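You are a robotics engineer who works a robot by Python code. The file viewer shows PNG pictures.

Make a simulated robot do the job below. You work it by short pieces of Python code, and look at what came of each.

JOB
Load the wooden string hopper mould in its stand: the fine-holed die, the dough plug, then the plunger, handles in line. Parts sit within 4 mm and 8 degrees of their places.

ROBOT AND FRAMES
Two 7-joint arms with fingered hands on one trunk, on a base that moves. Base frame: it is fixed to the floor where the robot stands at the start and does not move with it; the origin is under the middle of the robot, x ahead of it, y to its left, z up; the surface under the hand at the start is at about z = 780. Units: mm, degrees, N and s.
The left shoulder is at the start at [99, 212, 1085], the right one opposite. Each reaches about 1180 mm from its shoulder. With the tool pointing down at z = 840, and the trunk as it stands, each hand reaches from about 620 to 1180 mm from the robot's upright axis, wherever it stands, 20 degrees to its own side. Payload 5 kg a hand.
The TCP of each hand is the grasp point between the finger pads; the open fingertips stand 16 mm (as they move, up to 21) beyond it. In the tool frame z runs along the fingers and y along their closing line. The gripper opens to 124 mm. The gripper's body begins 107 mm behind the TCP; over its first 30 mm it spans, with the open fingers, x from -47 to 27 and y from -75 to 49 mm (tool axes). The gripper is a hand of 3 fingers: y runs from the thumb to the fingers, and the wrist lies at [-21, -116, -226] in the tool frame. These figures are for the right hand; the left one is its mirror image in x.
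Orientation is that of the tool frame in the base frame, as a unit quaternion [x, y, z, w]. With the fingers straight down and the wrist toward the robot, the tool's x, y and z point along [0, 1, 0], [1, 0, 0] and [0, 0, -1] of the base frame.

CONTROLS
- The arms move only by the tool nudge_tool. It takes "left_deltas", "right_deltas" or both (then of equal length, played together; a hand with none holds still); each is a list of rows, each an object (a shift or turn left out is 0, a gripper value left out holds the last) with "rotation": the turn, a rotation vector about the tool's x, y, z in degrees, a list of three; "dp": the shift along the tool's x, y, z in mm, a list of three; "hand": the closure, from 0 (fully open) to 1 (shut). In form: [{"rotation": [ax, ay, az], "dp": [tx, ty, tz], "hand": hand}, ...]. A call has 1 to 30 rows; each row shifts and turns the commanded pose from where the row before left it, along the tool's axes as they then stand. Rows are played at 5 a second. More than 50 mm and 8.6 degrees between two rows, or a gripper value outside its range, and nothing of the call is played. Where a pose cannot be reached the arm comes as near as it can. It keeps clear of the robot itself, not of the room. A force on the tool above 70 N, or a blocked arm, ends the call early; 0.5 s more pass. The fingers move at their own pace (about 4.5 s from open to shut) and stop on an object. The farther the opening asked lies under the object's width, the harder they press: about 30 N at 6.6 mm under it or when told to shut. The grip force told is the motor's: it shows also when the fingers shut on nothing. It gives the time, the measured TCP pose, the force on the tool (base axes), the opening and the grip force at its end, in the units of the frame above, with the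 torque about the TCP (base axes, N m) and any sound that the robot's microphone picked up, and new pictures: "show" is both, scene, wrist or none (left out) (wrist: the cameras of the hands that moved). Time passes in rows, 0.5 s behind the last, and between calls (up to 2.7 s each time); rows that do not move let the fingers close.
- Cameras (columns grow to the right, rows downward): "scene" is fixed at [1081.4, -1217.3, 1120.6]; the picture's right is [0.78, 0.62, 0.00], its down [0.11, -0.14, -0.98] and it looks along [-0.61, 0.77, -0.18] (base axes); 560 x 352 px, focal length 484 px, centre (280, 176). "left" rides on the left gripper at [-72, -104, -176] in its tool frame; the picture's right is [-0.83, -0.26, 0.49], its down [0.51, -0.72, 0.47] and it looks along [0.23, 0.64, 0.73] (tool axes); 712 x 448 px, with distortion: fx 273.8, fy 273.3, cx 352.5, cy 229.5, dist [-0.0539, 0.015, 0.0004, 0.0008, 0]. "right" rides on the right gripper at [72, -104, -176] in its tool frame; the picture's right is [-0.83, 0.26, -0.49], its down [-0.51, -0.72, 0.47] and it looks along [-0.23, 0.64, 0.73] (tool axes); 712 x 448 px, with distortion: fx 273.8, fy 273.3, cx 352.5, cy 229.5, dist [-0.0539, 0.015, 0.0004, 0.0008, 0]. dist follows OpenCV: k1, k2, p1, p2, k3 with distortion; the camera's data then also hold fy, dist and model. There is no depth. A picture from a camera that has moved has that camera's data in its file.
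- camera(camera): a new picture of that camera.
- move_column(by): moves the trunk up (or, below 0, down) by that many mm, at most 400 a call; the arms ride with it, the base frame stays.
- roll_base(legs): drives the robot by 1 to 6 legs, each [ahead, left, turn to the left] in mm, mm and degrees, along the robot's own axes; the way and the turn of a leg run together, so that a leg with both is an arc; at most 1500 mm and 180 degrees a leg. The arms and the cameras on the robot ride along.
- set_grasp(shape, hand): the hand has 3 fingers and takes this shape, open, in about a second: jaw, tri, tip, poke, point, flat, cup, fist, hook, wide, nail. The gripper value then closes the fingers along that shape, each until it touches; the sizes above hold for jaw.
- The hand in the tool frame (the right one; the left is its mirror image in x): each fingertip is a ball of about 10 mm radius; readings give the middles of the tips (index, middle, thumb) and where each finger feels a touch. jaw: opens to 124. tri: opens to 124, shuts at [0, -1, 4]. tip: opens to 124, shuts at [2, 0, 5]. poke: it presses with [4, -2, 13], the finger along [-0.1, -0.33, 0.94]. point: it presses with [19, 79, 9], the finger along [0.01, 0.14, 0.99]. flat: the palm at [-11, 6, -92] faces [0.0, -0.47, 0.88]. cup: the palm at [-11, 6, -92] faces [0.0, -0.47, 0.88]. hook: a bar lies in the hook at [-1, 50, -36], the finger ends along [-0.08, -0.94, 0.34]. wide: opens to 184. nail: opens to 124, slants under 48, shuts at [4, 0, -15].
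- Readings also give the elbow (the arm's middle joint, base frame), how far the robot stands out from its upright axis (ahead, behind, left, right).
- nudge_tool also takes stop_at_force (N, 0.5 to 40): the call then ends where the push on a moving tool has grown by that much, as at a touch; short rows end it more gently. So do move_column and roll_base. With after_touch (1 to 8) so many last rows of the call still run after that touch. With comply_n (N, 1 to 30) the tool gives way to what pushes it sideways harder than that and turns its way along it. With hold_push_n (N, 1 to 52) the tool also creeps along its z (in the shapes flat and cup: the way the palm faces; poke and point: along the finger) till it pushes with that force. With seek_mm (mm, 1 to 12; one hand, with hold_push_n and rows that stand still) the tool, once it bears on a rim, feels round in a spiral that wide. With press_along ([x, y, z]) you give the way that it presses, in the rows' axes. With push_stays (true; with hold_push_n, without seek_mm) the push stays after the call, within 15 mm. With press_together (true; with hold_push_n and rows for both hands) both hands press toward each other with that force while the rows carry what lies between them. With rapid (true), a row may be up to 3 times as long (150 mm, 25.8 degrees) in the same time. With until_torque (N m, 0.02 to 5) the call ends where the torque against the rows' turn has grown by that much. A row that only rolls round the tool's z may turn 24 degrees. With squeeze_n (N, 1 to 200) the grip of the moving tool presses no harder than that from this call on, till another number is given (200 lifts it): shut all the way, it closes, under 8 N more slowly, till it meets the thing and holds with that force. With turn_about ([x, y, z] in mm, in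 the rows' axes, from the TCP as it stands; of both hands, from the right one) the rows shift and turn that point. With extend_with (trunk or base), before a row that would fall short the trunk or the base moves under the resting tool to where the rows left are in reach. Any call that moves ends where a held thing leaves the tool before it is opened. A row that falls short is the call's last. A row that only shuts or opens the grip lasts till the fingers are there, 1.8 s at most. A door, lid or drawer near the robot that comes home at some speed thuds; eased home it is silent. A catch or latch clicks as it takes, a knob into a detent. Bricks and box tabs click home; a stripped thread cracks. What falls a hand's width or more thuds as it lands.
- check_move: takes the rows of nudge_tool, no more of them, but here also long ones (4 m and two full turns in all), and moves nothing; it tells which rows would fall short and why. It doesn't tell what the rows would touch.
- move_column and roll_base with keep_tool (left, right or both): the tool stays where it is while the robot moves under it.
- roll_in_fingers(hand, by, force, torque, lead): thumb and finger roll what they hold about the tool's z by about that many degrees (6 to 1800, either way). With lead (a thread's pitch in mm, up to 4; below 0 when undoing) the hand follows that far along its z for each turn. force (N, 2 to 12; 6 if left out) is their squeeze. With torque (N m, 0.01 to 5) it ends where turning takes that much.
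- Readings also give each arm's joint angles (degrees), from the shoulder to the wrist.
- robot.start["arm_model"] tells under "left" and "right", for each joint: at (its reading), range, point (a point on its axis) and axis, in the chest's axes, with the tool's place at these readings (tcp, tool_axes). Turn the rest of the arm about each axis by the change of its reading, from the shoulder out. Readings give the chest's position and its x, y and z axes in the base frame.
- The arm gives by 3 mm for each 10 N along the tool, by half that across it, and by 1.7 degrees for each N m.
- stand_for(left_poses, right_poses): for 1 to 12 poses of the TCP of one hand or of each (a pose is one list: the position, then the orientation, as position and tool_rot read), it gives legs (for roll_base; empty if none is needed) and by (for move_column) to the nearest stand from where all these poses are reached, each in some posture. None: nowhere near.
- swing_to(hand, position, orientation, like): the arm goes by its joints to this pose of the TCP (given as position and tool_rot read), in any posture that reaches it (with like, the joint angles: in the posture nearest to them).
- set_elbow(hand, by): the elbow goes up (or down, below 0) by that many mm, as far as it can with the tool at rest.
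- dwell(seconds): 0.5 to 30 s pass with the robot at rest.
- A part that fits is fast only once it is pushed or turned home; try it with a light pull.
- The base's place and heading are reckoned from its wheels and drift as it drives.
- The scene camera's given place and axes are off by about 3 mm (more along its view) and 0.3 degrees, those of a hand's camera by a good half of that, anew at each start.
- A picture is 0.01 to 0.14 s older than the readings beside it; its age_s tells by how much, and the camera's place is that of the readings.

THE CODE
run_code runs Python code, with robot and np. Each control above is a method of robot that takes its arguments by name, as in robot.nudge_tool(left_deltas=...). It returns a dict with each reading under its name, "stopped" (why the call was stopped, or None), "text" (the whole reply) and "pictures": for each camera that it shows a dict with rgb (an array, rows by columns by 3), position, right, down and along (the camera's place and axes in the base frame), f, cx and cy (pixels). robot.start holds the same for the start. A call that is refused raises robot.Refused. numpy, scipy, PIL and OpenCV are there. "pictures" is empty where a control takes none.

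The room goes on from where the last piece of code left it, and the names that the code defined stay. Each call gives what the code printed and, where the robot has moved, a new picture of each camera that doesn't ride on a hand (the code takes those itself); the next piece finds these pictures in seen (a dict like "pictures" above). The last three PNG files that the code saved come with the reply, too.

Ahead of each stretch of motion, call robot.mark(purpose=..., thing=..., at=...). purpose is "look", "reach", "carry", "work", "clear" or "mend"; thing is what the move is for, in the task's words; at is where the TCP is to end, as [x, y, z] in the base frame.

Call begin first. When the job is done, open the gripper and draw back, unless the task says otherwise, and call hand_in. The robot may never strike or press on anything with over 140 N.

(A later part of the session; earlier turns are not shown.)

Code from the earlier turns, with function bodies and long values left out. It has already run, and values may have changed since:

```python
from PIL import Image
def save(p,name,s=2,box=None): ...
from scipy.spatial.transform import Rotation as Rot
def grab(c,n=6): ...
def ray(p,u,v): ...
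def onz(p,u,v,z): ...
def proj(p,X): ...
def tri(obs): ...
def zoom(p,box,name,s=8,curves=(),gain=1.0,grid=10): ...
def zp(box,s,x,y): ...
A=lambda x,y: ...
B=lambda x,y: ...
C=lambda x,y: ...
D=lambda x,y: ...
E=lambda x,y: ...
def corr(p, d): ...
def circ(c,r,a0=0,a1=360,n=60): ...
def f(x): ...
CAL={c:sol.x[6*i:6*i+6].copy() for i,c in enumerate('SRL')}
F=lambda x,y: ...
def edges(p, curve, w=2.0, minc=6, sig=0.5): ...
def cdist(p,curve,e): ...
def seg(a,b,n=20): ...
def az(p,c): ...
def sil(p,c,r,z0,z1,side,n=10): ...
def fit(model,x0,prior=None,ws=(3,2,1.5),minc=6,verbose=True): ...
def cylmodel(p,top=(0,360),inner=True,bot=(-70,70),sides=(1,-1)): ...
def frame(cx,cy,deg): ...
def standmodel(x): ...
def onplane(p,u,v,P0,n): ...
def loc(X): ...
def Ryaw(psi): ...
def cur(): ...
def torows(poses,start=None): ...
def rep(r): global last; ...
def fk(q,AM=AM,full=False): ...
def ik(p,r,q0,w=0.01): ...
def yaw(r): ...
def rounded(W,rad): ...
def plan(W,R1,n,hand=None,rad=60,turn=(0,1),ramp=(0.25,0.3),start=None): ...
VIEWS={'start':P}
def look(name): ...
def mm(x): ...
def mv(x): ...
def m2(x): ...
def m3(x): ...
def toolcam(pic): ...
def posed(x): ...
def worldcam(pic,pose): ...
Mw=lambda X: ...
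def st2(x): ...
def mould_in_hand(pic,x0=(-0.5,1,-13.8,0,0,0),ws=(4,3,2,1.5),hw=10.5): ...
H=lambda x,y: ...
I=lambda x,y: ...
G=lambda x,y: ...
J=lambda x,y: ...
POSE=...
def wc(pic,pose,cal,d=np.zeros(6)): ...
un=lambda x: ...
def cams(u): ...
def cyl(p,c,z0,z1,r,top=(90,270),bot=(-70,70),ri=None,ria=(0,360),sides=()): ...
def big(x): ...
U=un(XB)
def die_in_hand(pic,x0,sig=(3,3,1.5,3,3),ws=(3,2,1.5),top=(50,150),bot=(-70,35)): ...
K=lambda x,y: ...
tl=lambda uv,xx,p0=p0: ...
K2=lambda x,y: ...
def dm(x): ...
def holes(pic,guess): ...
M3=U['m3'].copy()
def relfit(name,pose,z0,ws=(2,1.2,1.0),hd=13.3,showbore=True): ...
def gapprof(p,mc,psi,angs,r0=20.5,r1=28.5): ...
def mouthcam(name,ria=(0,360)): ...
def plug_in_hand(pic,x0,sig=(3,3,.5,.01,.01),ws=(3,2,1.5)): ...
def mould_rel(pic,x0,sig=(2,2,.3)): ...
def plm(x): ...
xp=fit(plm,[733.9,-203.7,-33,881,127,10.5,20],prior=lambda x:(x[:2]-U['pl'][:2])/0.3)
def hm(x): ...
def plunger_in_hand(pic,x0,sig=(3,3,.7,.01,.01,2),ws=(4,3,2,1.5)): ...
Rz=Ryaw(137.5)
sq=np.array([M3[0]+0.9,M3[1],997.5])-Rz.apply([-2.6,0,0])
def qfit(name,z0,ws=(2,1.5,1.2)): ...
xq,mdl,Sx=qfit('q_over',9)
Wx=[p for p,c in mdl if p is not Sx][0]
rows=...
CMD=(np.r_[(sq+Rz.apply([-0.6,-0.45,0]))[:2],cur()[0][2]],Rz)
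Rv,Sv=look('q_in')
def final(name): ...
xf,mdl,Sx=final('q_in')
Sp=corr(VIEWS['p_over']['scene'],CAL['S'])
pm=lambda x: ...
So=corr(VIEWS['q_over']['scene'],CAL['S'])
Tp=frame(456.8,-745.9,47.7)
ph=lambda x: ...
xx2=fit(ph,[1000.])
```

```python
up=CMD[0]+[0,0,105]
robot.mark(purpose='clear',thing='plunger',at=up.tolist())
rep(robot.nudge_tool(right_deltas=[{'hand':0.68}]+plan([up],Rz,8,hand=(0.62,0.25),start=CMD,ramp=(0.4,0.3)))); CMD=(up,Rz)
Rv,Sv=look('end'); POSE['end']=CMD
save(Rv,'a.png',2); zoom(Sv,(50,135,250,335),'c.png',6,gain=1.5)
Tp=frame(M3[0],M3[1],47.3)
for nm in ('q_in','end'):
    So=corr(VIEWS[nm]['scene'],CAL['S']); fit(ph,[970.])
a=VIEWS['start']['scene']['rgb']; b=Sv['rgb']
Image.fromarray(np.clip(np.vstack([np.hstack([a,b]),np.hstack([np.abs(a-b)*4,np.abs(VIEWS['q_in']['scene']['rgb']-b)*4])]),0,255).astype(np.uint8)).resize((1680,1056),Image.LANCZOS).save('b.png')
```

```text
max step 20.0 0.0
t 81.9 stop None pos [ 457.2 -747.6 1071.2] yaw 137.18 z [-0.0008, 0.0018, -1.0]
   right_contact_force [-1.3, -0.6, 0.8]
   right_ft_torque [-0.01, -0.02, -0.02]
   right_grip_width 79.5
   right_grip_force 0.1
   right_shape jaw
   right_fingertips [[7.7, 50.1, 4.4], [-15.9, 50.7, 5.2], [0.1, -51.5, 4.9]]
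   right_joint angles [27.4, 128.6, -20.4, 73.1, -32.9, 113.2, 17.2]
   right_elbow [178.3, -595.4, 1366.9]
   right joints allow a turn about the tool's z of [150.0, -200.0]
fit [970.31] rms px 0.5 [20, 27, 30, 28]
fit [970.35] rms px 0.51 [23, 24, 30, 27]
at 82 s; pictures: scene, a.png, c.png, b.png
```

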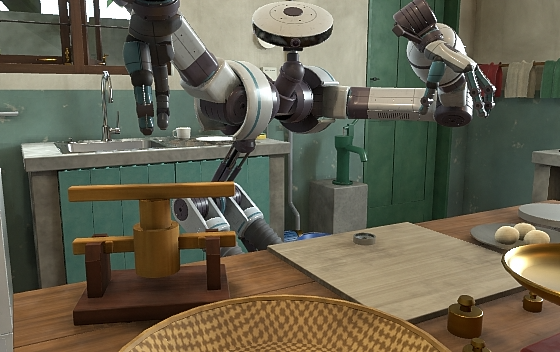

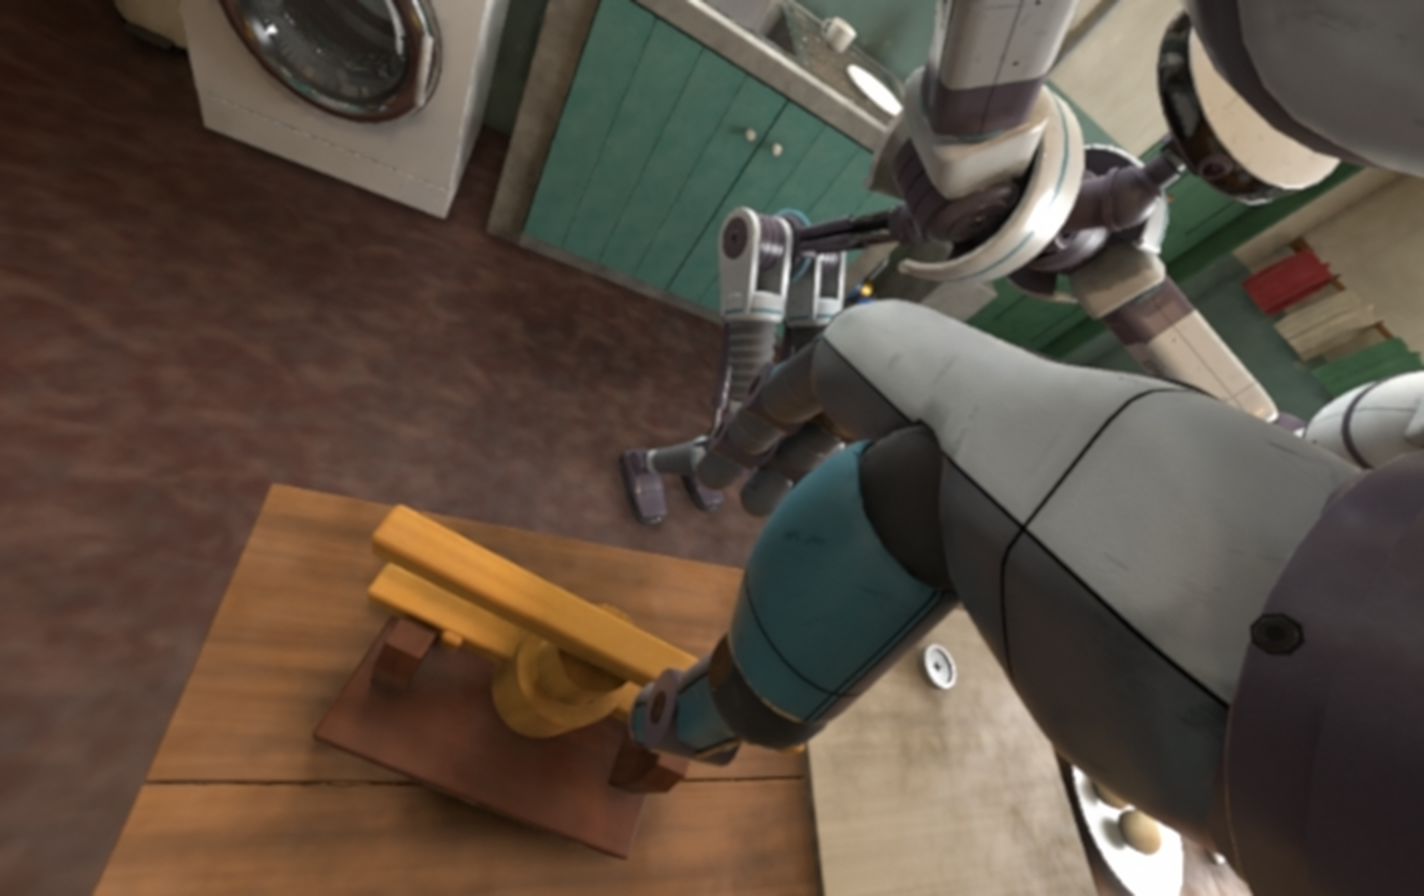

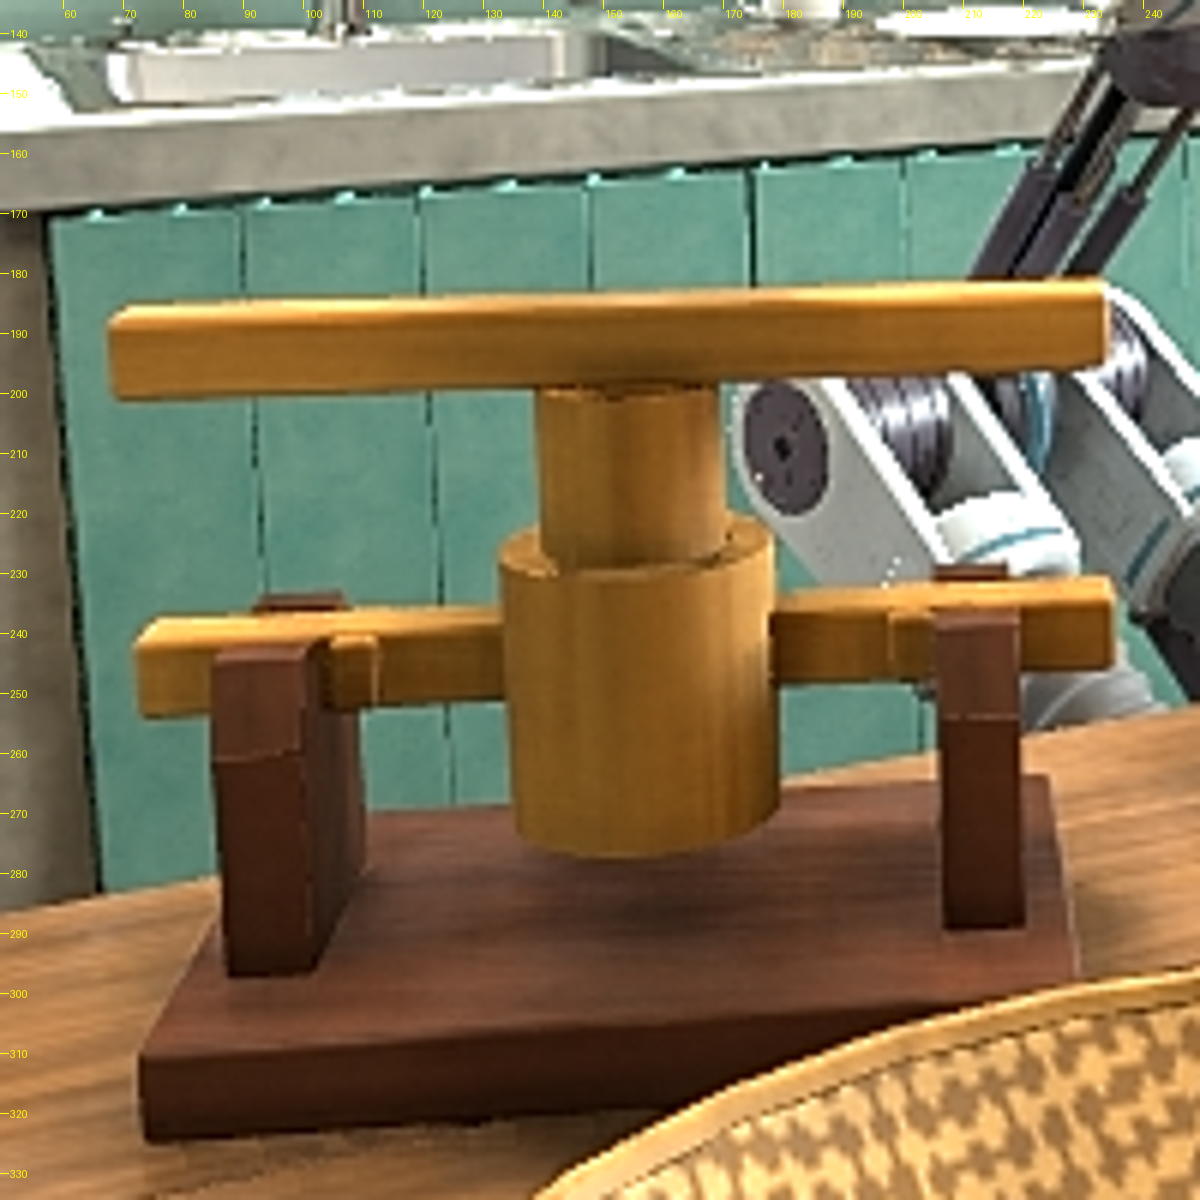

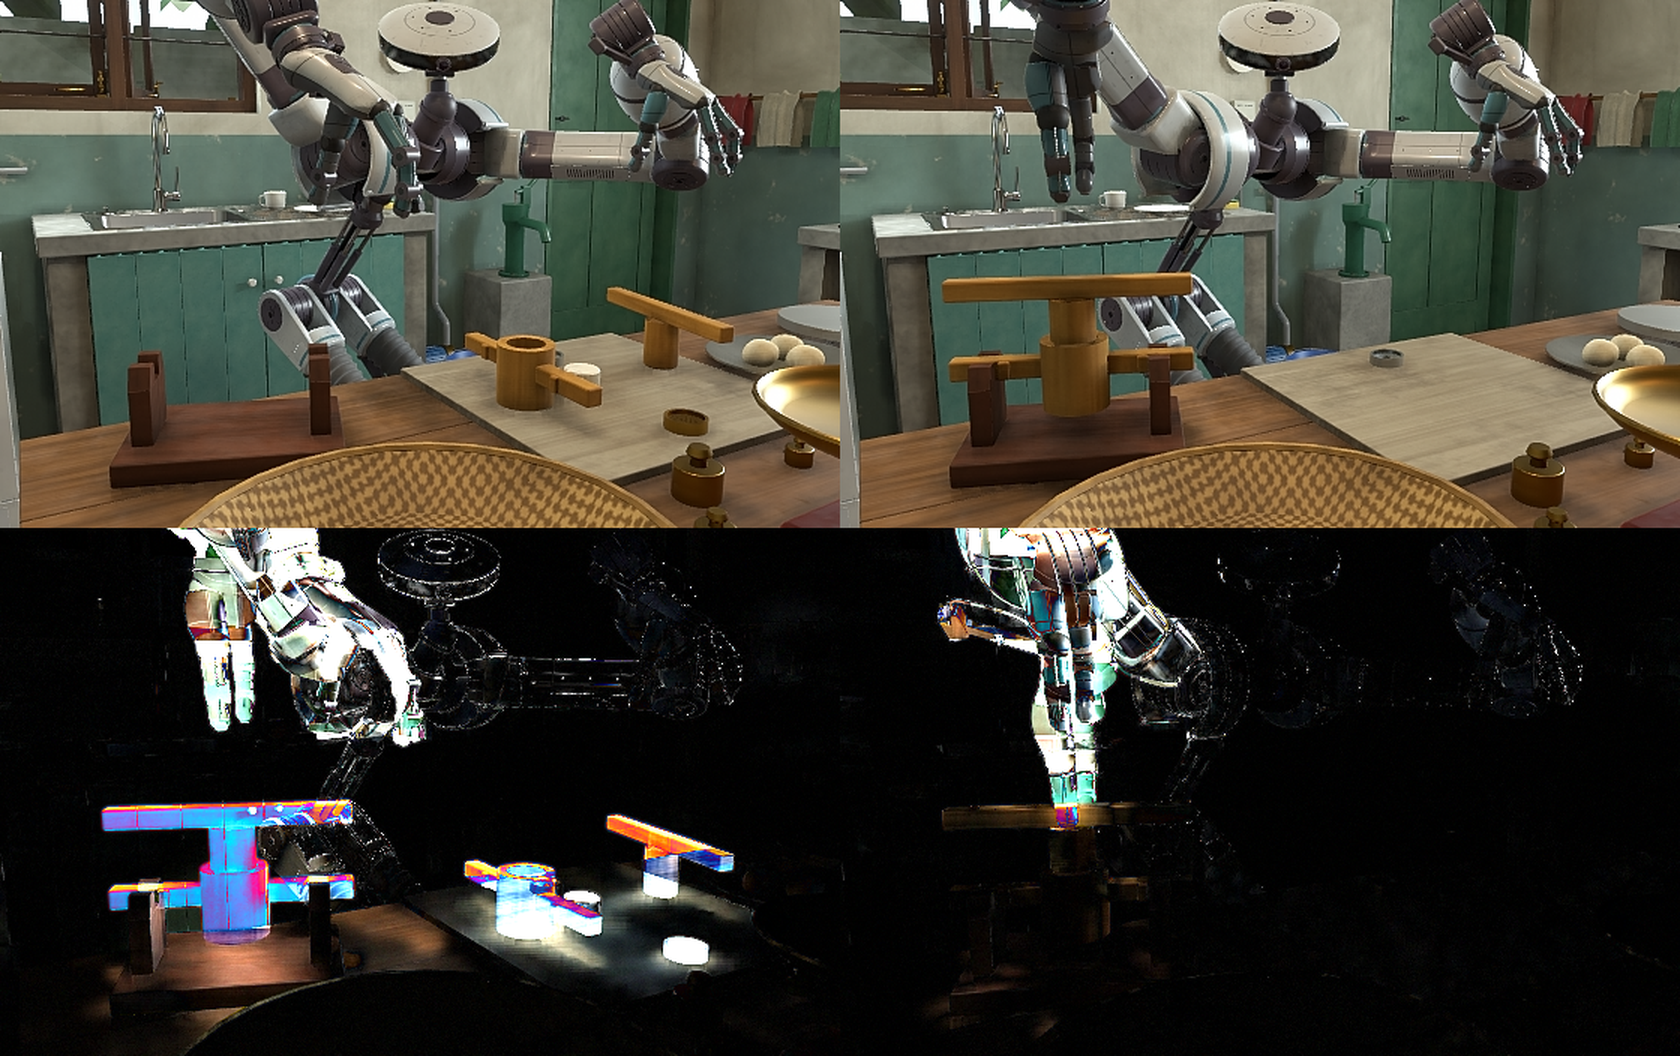

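Request:
hand_in()

```text
Handed in.
```

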